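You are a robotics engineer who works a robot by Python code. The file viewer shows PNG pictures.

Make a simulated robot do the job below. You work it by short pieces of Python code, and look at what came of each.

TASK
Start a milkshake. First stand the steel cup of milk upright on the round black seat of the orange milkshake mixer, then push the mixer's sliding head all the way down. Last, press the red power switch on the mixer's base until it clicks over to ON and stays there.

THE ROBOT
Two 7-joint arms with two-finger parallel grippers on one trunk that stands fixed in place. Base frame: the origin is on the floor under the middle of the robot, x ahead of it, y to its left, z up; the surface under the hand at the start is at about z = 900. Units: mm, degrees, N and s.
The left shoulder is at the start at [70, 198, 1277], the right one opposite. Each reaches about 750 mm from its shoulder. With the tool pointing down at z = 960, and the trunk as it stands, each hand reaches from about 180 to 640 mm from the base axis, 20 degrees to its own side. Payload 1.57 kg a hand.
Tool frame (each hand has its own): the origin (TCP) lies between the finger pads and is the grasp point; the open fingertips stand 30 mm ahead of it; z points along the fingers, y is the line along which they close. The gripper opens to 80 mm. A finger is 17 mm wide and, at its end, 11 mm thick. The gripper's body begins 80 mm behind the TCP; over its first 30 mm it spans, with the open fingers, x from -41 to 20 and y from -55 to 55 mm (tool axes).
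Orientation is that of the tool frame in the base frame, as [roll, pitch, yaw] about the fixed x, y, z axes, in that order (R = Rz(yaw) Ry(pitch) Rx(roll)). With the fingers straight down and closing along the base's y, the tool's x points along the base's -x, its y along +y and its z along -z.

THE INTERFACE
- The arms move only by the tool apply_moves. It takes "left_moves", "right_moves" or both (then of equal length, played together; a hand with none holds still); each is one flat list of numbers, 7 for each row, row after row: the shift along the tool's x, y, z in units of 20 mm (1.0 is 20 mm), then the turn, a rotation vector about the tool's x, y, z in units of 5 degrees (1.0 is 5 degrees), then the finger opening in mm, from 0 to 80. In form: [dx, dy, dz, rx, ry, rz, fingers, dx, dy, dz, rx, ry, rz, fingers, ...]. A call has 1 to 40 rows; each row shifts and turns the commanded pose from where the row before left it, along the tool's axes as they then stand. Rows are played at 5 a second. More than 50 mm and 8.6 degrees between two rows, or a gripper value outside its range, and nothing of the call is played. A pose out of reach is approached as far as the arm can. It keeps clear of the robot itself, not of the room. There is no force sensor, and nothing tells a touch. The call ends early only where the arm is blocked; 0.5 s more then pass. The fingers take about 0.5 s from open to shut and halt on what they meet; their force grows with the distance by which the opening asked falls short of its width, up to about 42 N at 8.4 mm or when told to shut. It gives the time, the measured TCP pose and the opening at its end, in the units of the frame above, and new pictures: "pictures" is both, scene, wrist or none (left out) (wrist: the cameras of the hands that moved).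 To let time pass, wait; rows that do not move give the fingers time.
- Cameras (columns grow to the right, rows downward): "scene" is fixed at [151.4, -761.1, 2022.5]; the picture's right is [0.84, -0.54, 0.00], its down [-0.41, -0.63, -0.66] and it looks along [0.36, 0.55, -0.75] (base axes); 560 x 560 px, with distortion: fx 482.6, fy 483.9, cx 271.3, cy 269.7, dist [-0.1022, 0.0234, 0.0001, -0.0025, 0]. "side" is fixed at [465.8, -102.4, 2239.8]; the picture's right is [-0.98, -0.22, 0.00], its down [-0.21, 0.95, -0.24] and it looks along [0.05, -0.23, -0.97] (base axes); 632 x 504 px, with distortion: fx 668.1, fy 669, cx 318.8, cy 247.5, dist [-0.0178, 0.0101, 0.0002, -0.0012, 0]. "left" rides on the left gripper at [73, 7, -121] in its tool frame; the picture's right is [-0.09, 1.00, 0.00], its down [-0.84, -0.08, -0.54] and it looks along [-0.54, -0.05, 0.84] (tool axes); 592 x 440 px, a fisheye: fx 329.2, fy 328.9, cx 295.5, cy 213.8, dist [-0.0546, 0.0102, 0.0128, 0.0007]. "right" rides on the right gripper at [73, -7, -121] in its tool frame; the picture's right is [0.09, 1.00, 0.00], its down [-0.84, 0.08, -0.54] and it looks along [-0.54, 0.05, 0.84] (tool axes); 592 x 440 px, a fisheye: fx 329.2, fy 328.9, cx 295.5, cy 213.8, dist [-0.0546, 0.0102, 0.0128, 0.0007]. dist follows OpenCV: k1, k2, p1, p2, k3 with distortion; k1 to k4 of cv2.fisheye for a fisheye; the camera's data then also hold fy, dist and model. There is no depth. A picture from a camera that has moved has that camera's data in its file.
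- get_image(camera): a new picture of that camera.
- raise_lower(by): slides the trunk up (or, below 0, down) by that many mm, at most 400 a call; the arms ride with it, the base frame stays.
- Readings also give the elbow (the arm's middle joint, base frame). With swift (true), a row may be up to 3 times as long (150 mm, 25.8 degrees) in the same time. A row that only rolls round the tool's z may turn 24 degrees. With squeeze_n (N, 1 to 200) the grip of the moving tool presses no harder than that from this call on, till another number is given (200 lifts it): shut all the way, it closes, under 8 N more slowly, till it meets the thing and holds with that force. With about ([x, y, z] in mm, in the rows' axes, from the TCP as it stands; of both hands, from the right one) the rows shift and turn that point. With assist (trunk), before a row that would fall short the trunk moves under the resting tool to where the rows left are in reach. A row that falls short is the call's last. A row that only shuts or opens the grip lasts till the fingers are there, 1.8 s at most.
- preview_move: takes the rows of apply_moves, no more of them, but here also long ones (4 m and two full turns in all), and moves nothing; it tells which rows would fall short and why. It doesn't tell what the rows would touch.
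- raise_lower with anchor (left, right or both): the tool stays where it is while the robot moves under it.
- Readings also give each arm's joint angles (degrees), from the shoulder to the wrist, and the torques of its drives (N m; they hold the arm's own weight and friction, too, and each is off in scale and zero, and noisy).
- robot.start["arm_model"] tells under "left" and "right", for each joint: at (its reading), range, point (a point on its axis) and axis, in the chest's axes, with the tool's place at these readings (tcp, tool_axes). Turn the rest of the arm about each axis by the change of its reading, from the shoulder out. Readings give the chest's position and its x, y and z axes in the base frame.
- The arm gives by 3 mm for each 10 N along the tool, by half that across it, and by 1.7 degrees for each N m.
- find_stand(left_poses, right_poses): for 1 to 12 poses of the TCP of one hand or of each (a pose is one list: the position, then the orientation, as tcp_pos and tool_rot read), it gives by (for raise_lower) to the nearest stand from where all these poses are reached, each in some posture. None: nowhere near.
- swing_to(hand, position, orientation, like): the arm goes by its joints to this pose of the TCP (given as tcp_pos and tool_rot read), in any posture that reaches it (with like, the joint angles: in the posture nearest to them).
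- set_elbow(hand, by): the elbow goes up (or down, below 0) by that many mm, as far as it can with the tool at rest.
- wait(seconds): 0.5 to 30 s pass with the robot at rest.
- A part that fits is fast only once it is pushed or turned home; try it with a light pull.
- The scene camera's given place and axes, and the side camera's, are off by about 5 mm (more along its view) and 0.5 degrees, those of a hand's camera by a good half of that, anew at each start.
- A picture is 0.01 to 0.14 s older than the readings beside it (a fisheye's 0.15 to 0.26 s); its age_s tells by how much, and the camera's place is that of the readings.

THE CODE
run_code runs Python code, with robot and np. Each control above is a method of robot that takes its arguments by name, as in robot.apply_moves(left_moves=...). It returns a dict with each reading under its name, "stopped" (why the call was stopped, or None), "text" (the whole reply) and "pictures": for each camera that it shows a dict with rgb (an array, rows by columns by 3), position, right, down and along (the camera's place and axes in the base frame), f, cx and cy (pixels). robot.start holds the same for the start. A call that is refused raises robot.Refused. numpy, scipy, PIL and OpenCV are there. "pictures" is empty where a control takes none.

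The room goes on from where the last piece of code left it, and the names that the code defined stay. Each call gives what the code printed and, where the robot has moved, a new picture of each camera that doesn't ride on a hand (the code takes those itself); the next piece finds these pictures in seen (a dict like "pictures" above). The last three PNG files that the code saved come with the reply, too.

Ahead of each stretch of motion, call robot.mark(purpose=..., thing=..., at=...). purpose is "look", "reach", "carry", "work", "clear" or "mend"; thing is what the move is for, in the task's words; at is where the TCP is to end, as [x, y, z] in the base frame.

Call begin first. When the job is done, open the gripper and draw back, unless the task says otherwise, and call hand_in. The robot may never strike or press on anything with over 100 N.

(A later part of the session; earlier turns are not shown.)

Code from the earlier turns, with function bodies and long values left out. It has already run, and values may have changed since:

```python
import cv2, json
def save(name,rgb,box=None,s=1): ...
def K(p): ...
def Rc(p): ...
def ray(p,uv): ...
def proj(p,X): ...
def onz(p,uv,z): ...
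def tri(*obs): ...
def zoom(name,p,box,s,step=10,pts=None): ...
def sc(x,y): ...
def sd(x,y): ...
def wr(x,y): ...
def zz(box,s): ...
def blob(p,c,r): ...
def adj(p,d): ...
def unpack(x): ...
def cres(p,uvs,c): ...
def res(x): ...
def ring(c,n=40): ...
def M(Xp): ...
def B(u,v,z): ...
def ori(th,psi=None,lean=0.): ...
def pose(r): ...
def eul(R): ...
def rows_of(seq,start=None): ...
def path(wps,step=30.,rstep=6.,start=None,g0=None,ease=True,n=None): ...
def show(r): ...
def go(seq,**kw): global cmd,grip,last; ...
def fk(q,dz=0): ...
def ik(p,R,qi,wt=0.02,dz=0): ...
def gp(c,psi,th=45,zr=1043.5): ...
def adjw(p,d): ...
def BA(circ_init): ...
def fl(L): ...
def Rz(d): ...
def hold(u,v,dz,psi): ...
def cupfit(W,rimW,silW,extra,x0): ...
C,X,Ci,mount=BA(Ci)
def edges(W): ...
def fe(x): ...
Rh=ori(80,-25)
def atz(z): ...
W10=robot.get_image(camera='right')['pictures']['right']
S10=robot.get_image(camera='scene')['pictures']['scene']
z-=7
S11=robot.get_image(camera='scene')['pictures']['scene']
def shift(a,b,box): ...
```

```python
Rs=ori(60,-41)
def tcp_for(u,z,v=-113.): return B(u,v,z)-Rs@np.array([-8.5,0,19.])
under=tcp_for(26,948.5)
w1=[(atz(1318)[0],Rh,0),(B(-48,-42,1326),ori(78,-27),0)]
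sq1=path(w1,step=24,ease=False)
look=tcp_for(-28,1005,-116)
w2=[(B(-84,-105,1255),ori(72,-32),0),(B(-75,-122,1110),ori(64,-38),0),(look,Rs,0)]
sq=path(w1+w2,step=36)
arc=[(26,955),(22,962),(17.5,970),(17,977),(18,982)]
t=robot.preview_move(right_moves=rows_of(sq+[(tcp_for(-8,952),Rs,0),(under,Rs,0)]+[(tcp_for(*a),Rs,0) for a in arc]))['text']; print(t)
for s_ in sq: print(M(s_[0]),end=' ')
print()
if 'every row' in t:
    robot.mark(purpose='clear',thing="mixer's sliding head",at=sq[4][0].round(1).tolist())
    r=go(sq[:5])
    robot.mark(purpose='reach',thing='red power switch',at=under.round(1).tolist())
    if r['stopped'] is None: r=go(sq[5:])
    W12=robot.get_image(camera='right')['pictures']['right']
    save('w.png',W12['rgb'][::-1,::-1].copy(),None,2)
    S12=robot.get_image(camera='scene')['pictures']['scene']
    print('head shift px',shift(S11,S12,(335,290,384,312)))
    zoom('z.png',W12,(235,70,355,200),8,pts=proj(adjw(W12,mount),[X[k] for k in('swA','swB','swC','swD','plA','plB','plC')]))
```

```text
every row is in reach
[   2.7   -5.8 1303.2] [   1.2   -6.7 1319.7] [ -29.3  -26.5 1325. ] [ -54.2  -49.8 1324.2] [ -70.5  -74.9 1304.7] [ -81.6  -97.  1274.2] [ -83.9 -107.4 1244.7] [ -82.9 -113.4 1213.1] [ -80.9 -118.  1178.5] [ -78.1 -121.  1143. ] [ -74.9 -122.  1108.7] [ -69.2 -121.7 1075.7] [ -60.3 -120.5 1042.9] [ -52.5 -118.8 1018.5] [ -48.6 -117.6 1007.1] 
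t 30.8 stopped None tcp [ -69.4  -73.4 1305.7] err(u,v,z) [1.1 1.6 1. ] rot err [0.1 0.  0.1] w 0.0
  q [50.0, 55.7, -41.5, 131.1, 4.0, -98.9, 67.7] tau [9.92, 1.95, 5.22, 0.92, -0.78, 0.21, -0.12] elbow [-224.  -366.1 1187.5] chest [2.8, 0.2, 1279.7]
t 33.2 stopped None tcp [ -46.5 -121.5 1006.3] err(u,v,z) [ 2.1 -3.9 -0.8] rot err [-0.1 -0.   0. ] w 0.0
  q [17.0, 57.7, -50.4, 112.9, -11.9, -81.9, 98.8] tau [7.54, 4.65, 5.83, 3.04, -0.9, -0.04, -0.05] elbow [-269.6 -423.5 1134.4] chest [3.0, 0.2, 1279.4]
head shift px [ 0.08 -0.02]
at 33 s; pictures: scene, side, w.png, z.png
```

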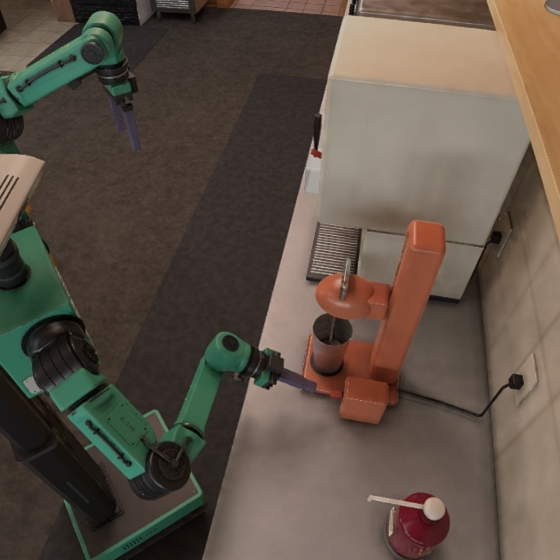

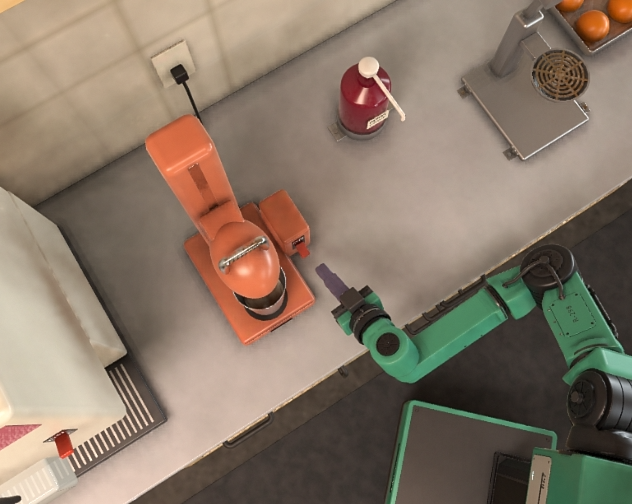

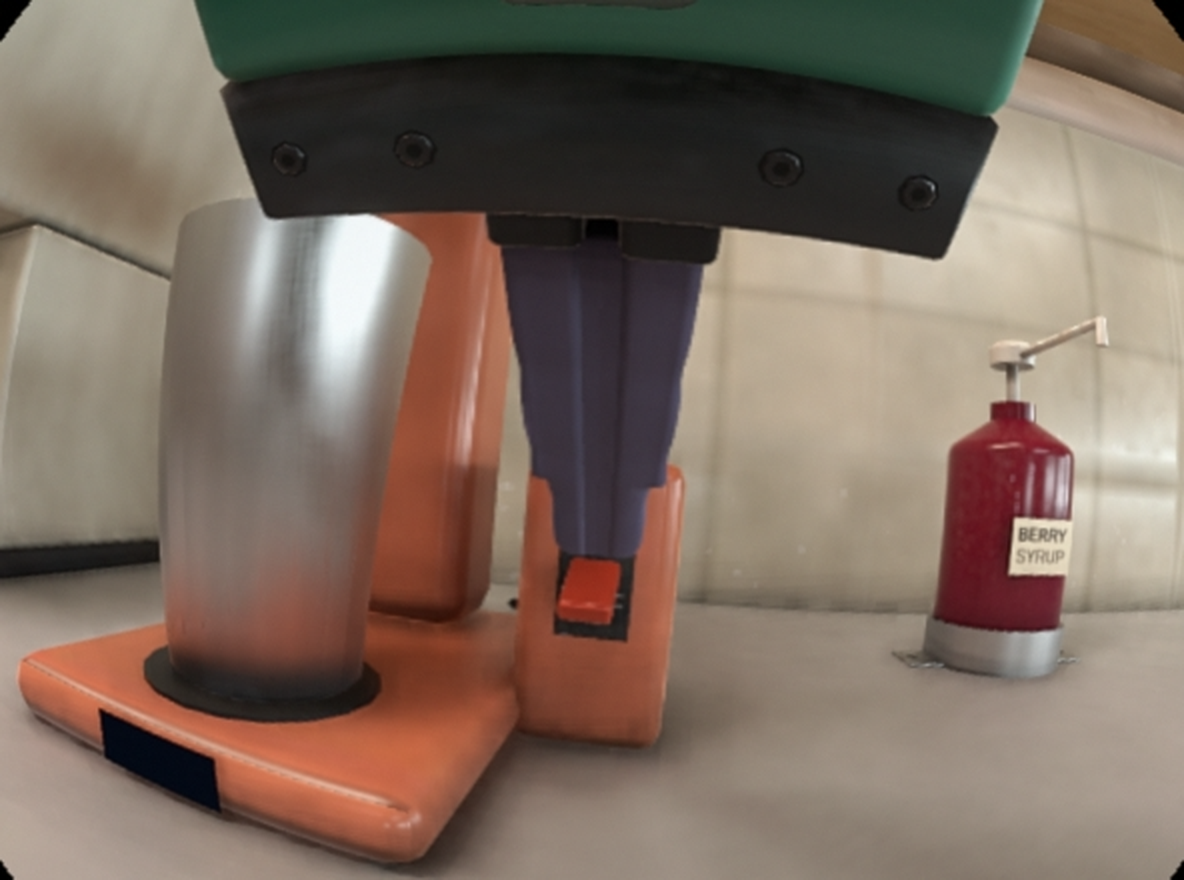

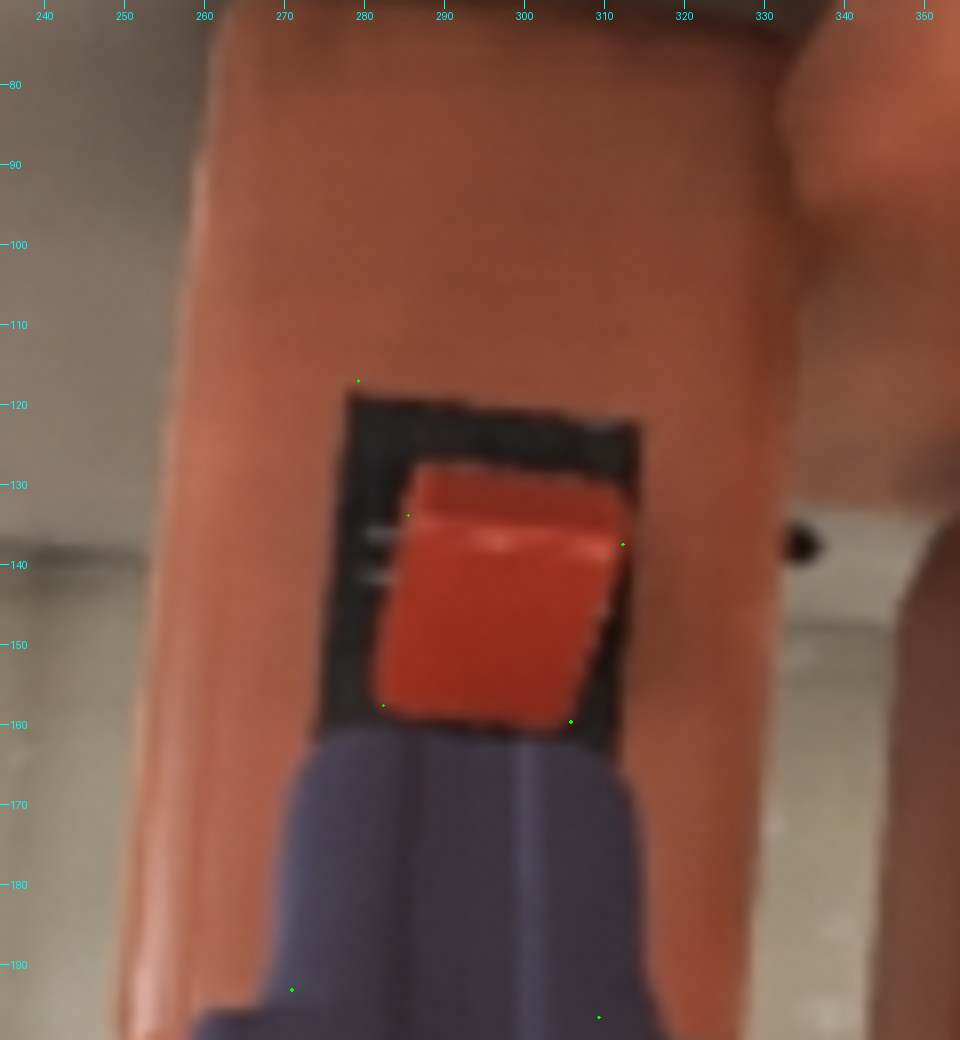

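```python
vS=-112.
under=tcp_for(25,951,vS)
sq=path([(tcp_for(-18,967,-114),Rs,0),(tcp_for(2,952,vS),Rs,0),(under,Rs,0)],step=16)
print(robot.preview_move(right_moves=rows_of(sq))['text'])
r=go(sq)
p,R=pose(r); cp=M(p+R@np.array([-8.5,0,19.])); print('contact pt',cp)
if r['stopped'] is None and abs(cp[0]-25)<4 and abs(cp[1]+113)<5 and cp[2]<957:
    arc=[(25,955),(23.5,959),(21,963),(18.8,967),(17.3,971),(17,975),(17.3,979),(17.8,982)]
    robot.mark(purpose='work',thing='red power switch',at=tcp_for(*arc[-1],vS).round(1).tolist())
    r=go([(tcp_for(*a,vS),Rs,0) for a in arc])
    p,R=pose(r); print('contact pt',M(p+R@np.array([-8.5,0,19.])))
W13=robot.get_image(camera='right')['pictures']['right']
save('w.png',W13['rgb'][::-1,::-1].copy(),None,2)
S13=robot.get_image(camera='scene')['pictures']['scene']; D13=robot.get_image(camera='side')['pictures']['side']
zoom('s.png',S13,(300,360,370,425),12); zoom('d.png',D13,(275,215,335,280),12)
```

```text
every row is in reach
t 35.1 stopped None tcp [   4.3 -116.6  954.3] err(u,v,z) [-0.1 -3.   1.2] rot err [-0.2 -0.1  0.1] w 0.0
  q [20.4, 51.0, -52.0, 93.3, -14.5, -68.7, 100.1] tau [8.67, 4.76, 5.68, 3.14, -0.82, -0.1, -0.05] elbow [-273.4 -397.8 1119.5] chest [3.1, 0.1, 1279.4]
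contact pt [  25.  -115.   952.2]
t 37.1 stopped None tcp [  -2.6 -113.6  984.9] err(u,v,z) [0.2 0.  0.8] rot err [-0.1 -0.  -0.1] w 0.0
  q [21.4, 53.9, -51.3, 99.7, -11.4, -72.9, 97.9] tau [9.45, 3.93, 5.76, 2.58, -0.91, -0.19, -0.08] elbow [-269.5 -404.4 1127.8] chest [3.1, -0.9, 1279.4]
contact pt [  18.  -112.   982.8]
at 39 s; pictures: scene, side, w.png, s.png, d.png
```

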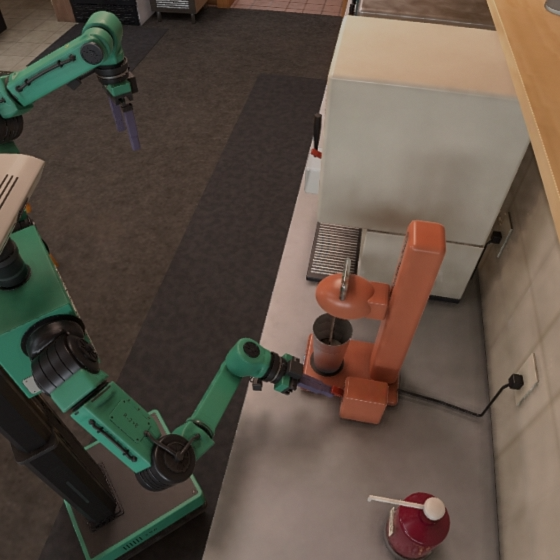

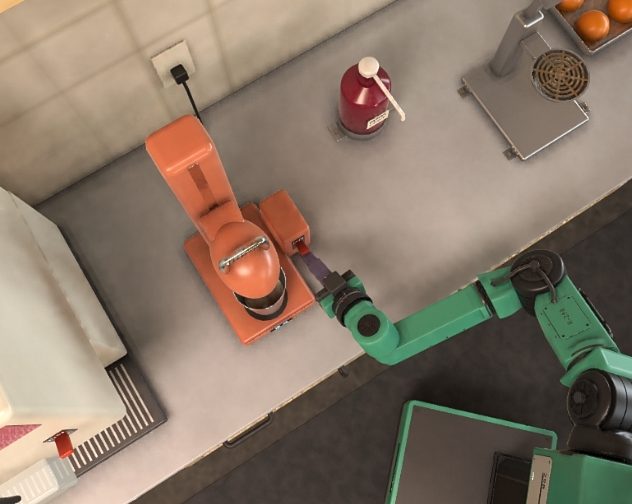

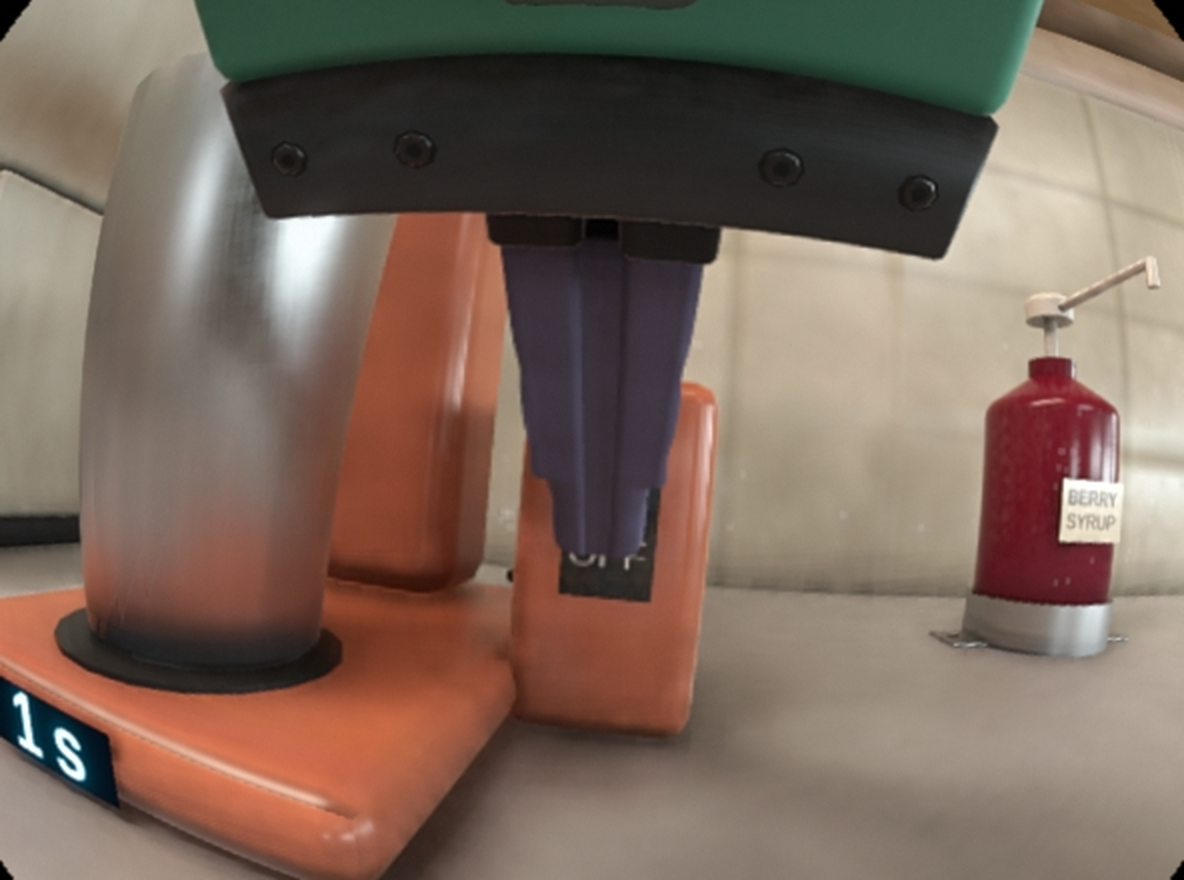

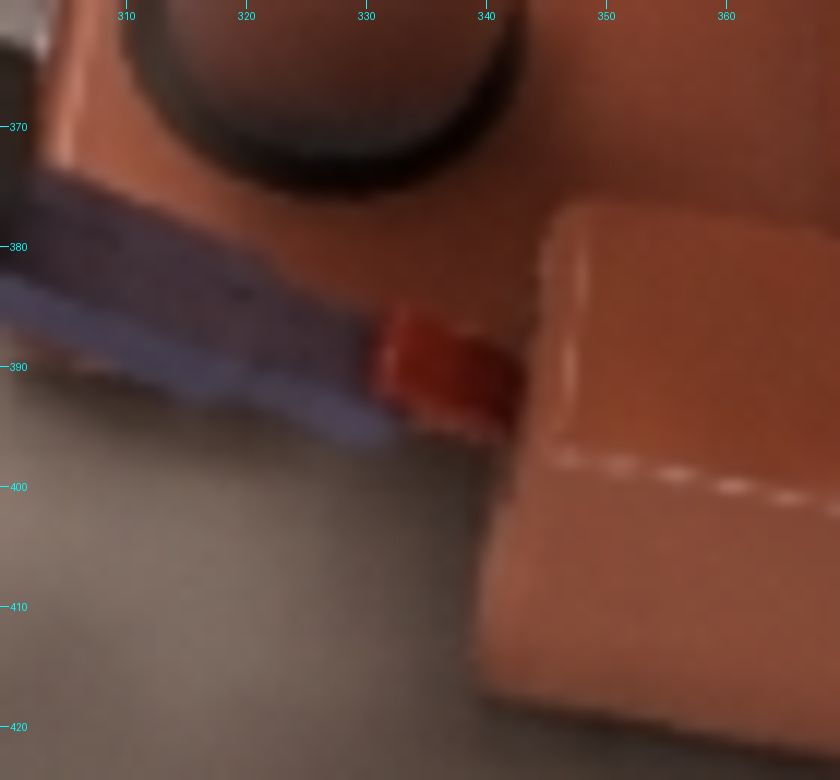

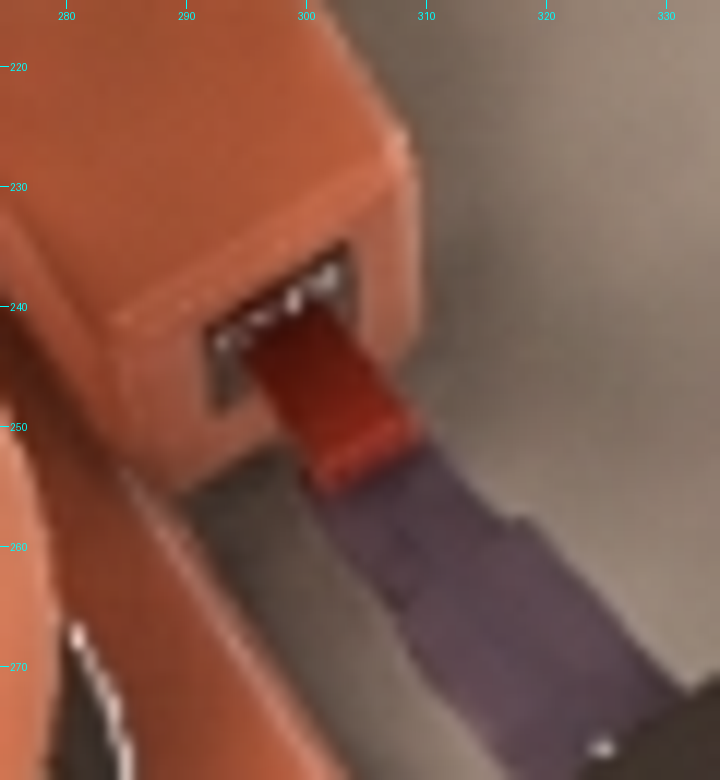

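```python
end=tcp_for(-95,1075,-150)
sq=path([(tcp_for(-15,983,vS),Rs,0),(tcp_for(-60,1010,-125),Rs,35),(end,Rs,80)],step=26)
t=robot.preview_move(right_moves=rows_of(sq))['text']; print(t)
if 'every row' in t:
    robot.mark(purpose='clear',thing='red power switch',at=end.round(1).tolist())
    r=go(sq)
W14=robot.get_image(camera='right')['pictures']['right']
save('w.png',W14['rgb'][::-1,::-1].copy(),None,2)
S14=robot.get_image(camera='scene')['pictures']['scene']
print('head shift px',shift(S11,S14,(335,290,384,312)),'switch',shift(S13,S14,(334,383,350,400)))
zoom('s.png',S14,(290,240,420,430),6,step=20)
```

```text
every row is in reach
t 43.3 stopped None tcp [-116.9 -152.5 1078. ] err(u,v,z) [-1.2 -0.9  0.9] rot err [-0.1  0.1 -0.1] w 80.1
  q [9.6, 67.8, -45.0, 138.4, -8.9, -98.0, 99.5] tau [6.52, 3.9, 4.99, 3.26, -0.95, -0.21, -0.12] elbow [-268.8 -458.5 1165.4] chest [2.9, -0.7, 1279.8]
head shift px [0.06 0.  ] switch [-0.16 -0.08]
at 45 s; pictures: scene, side, w.png, s.png
```

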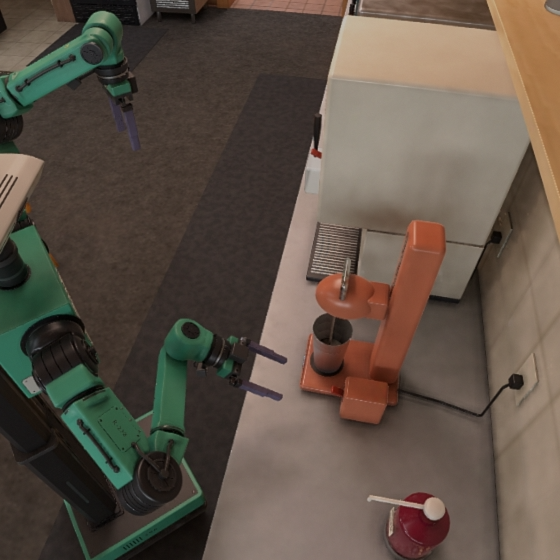

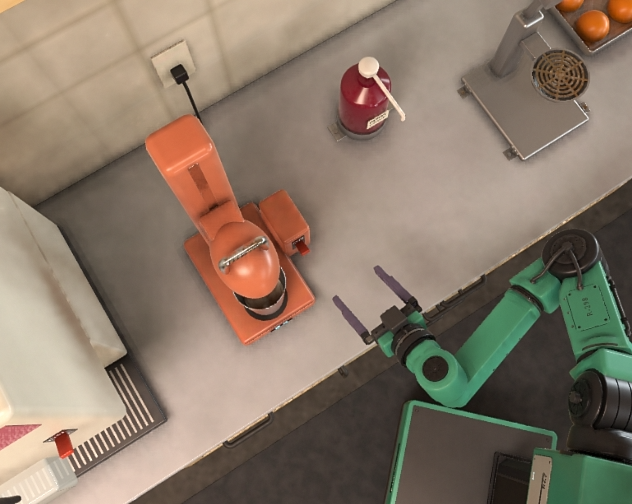

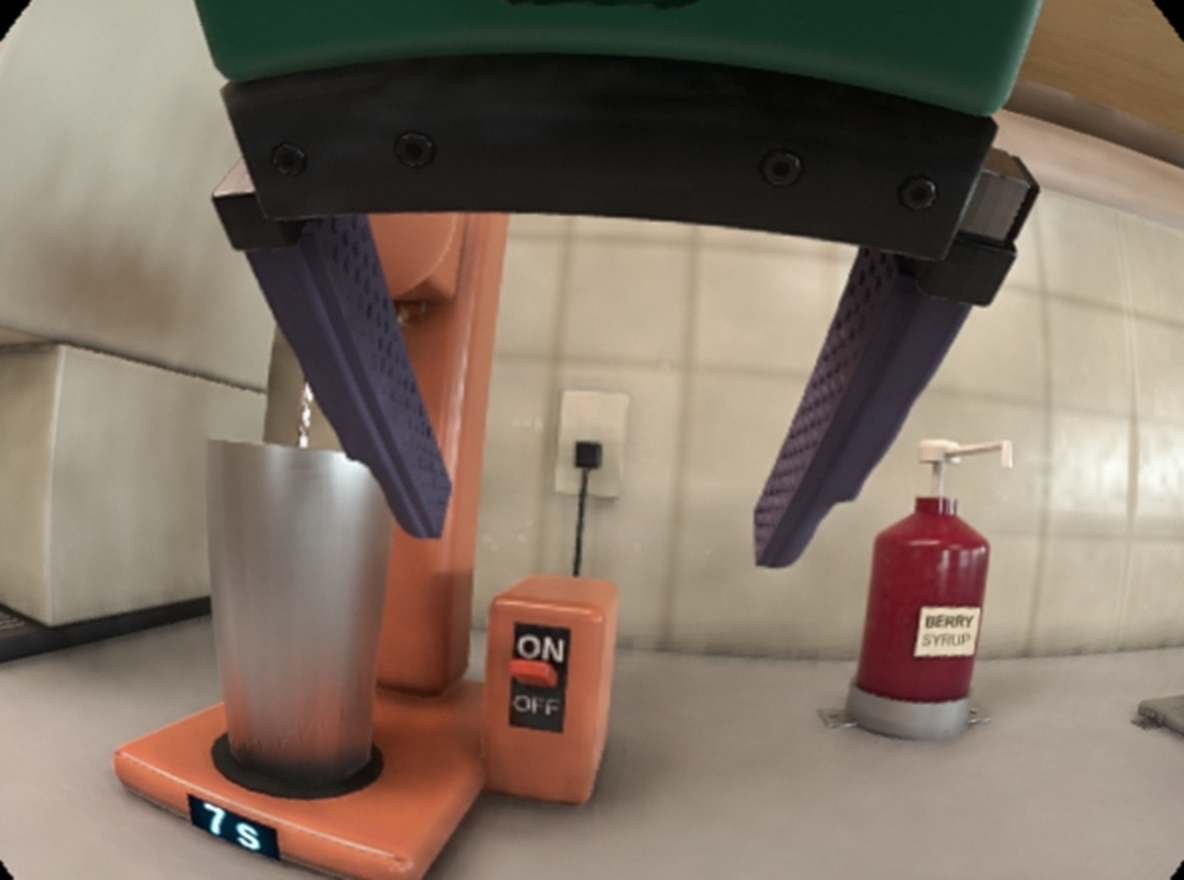

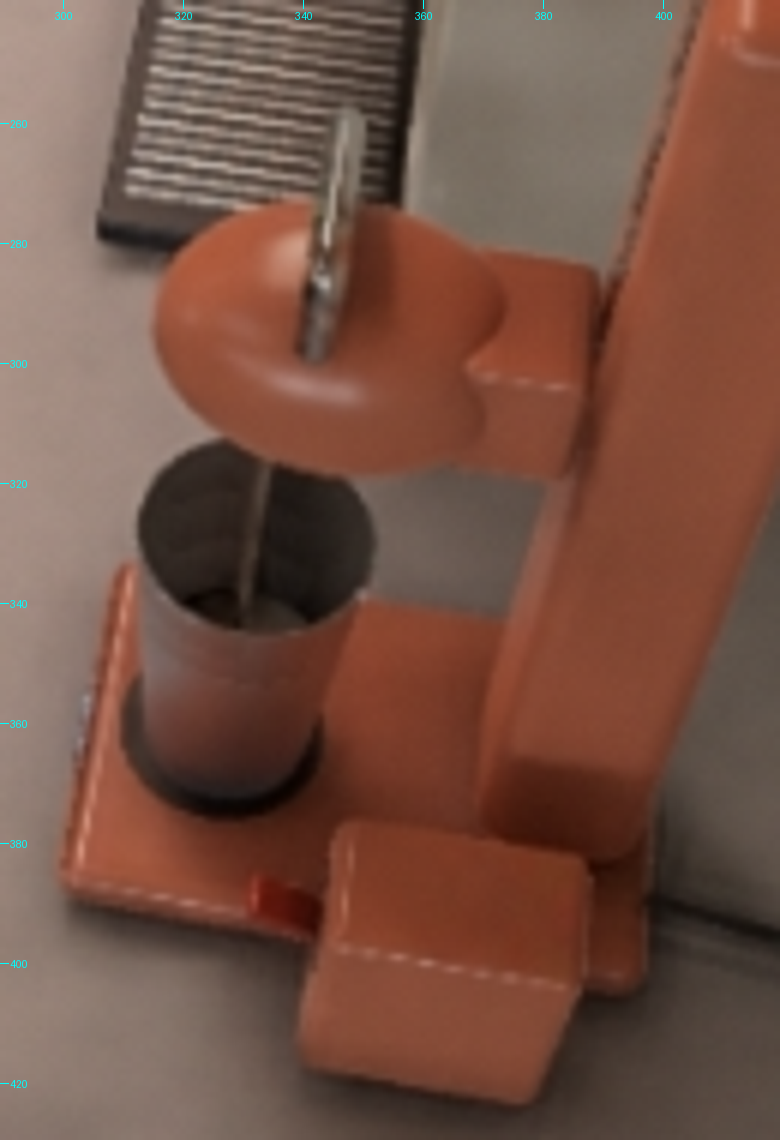

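Request:
hand_in()

```text
Handed in.
```

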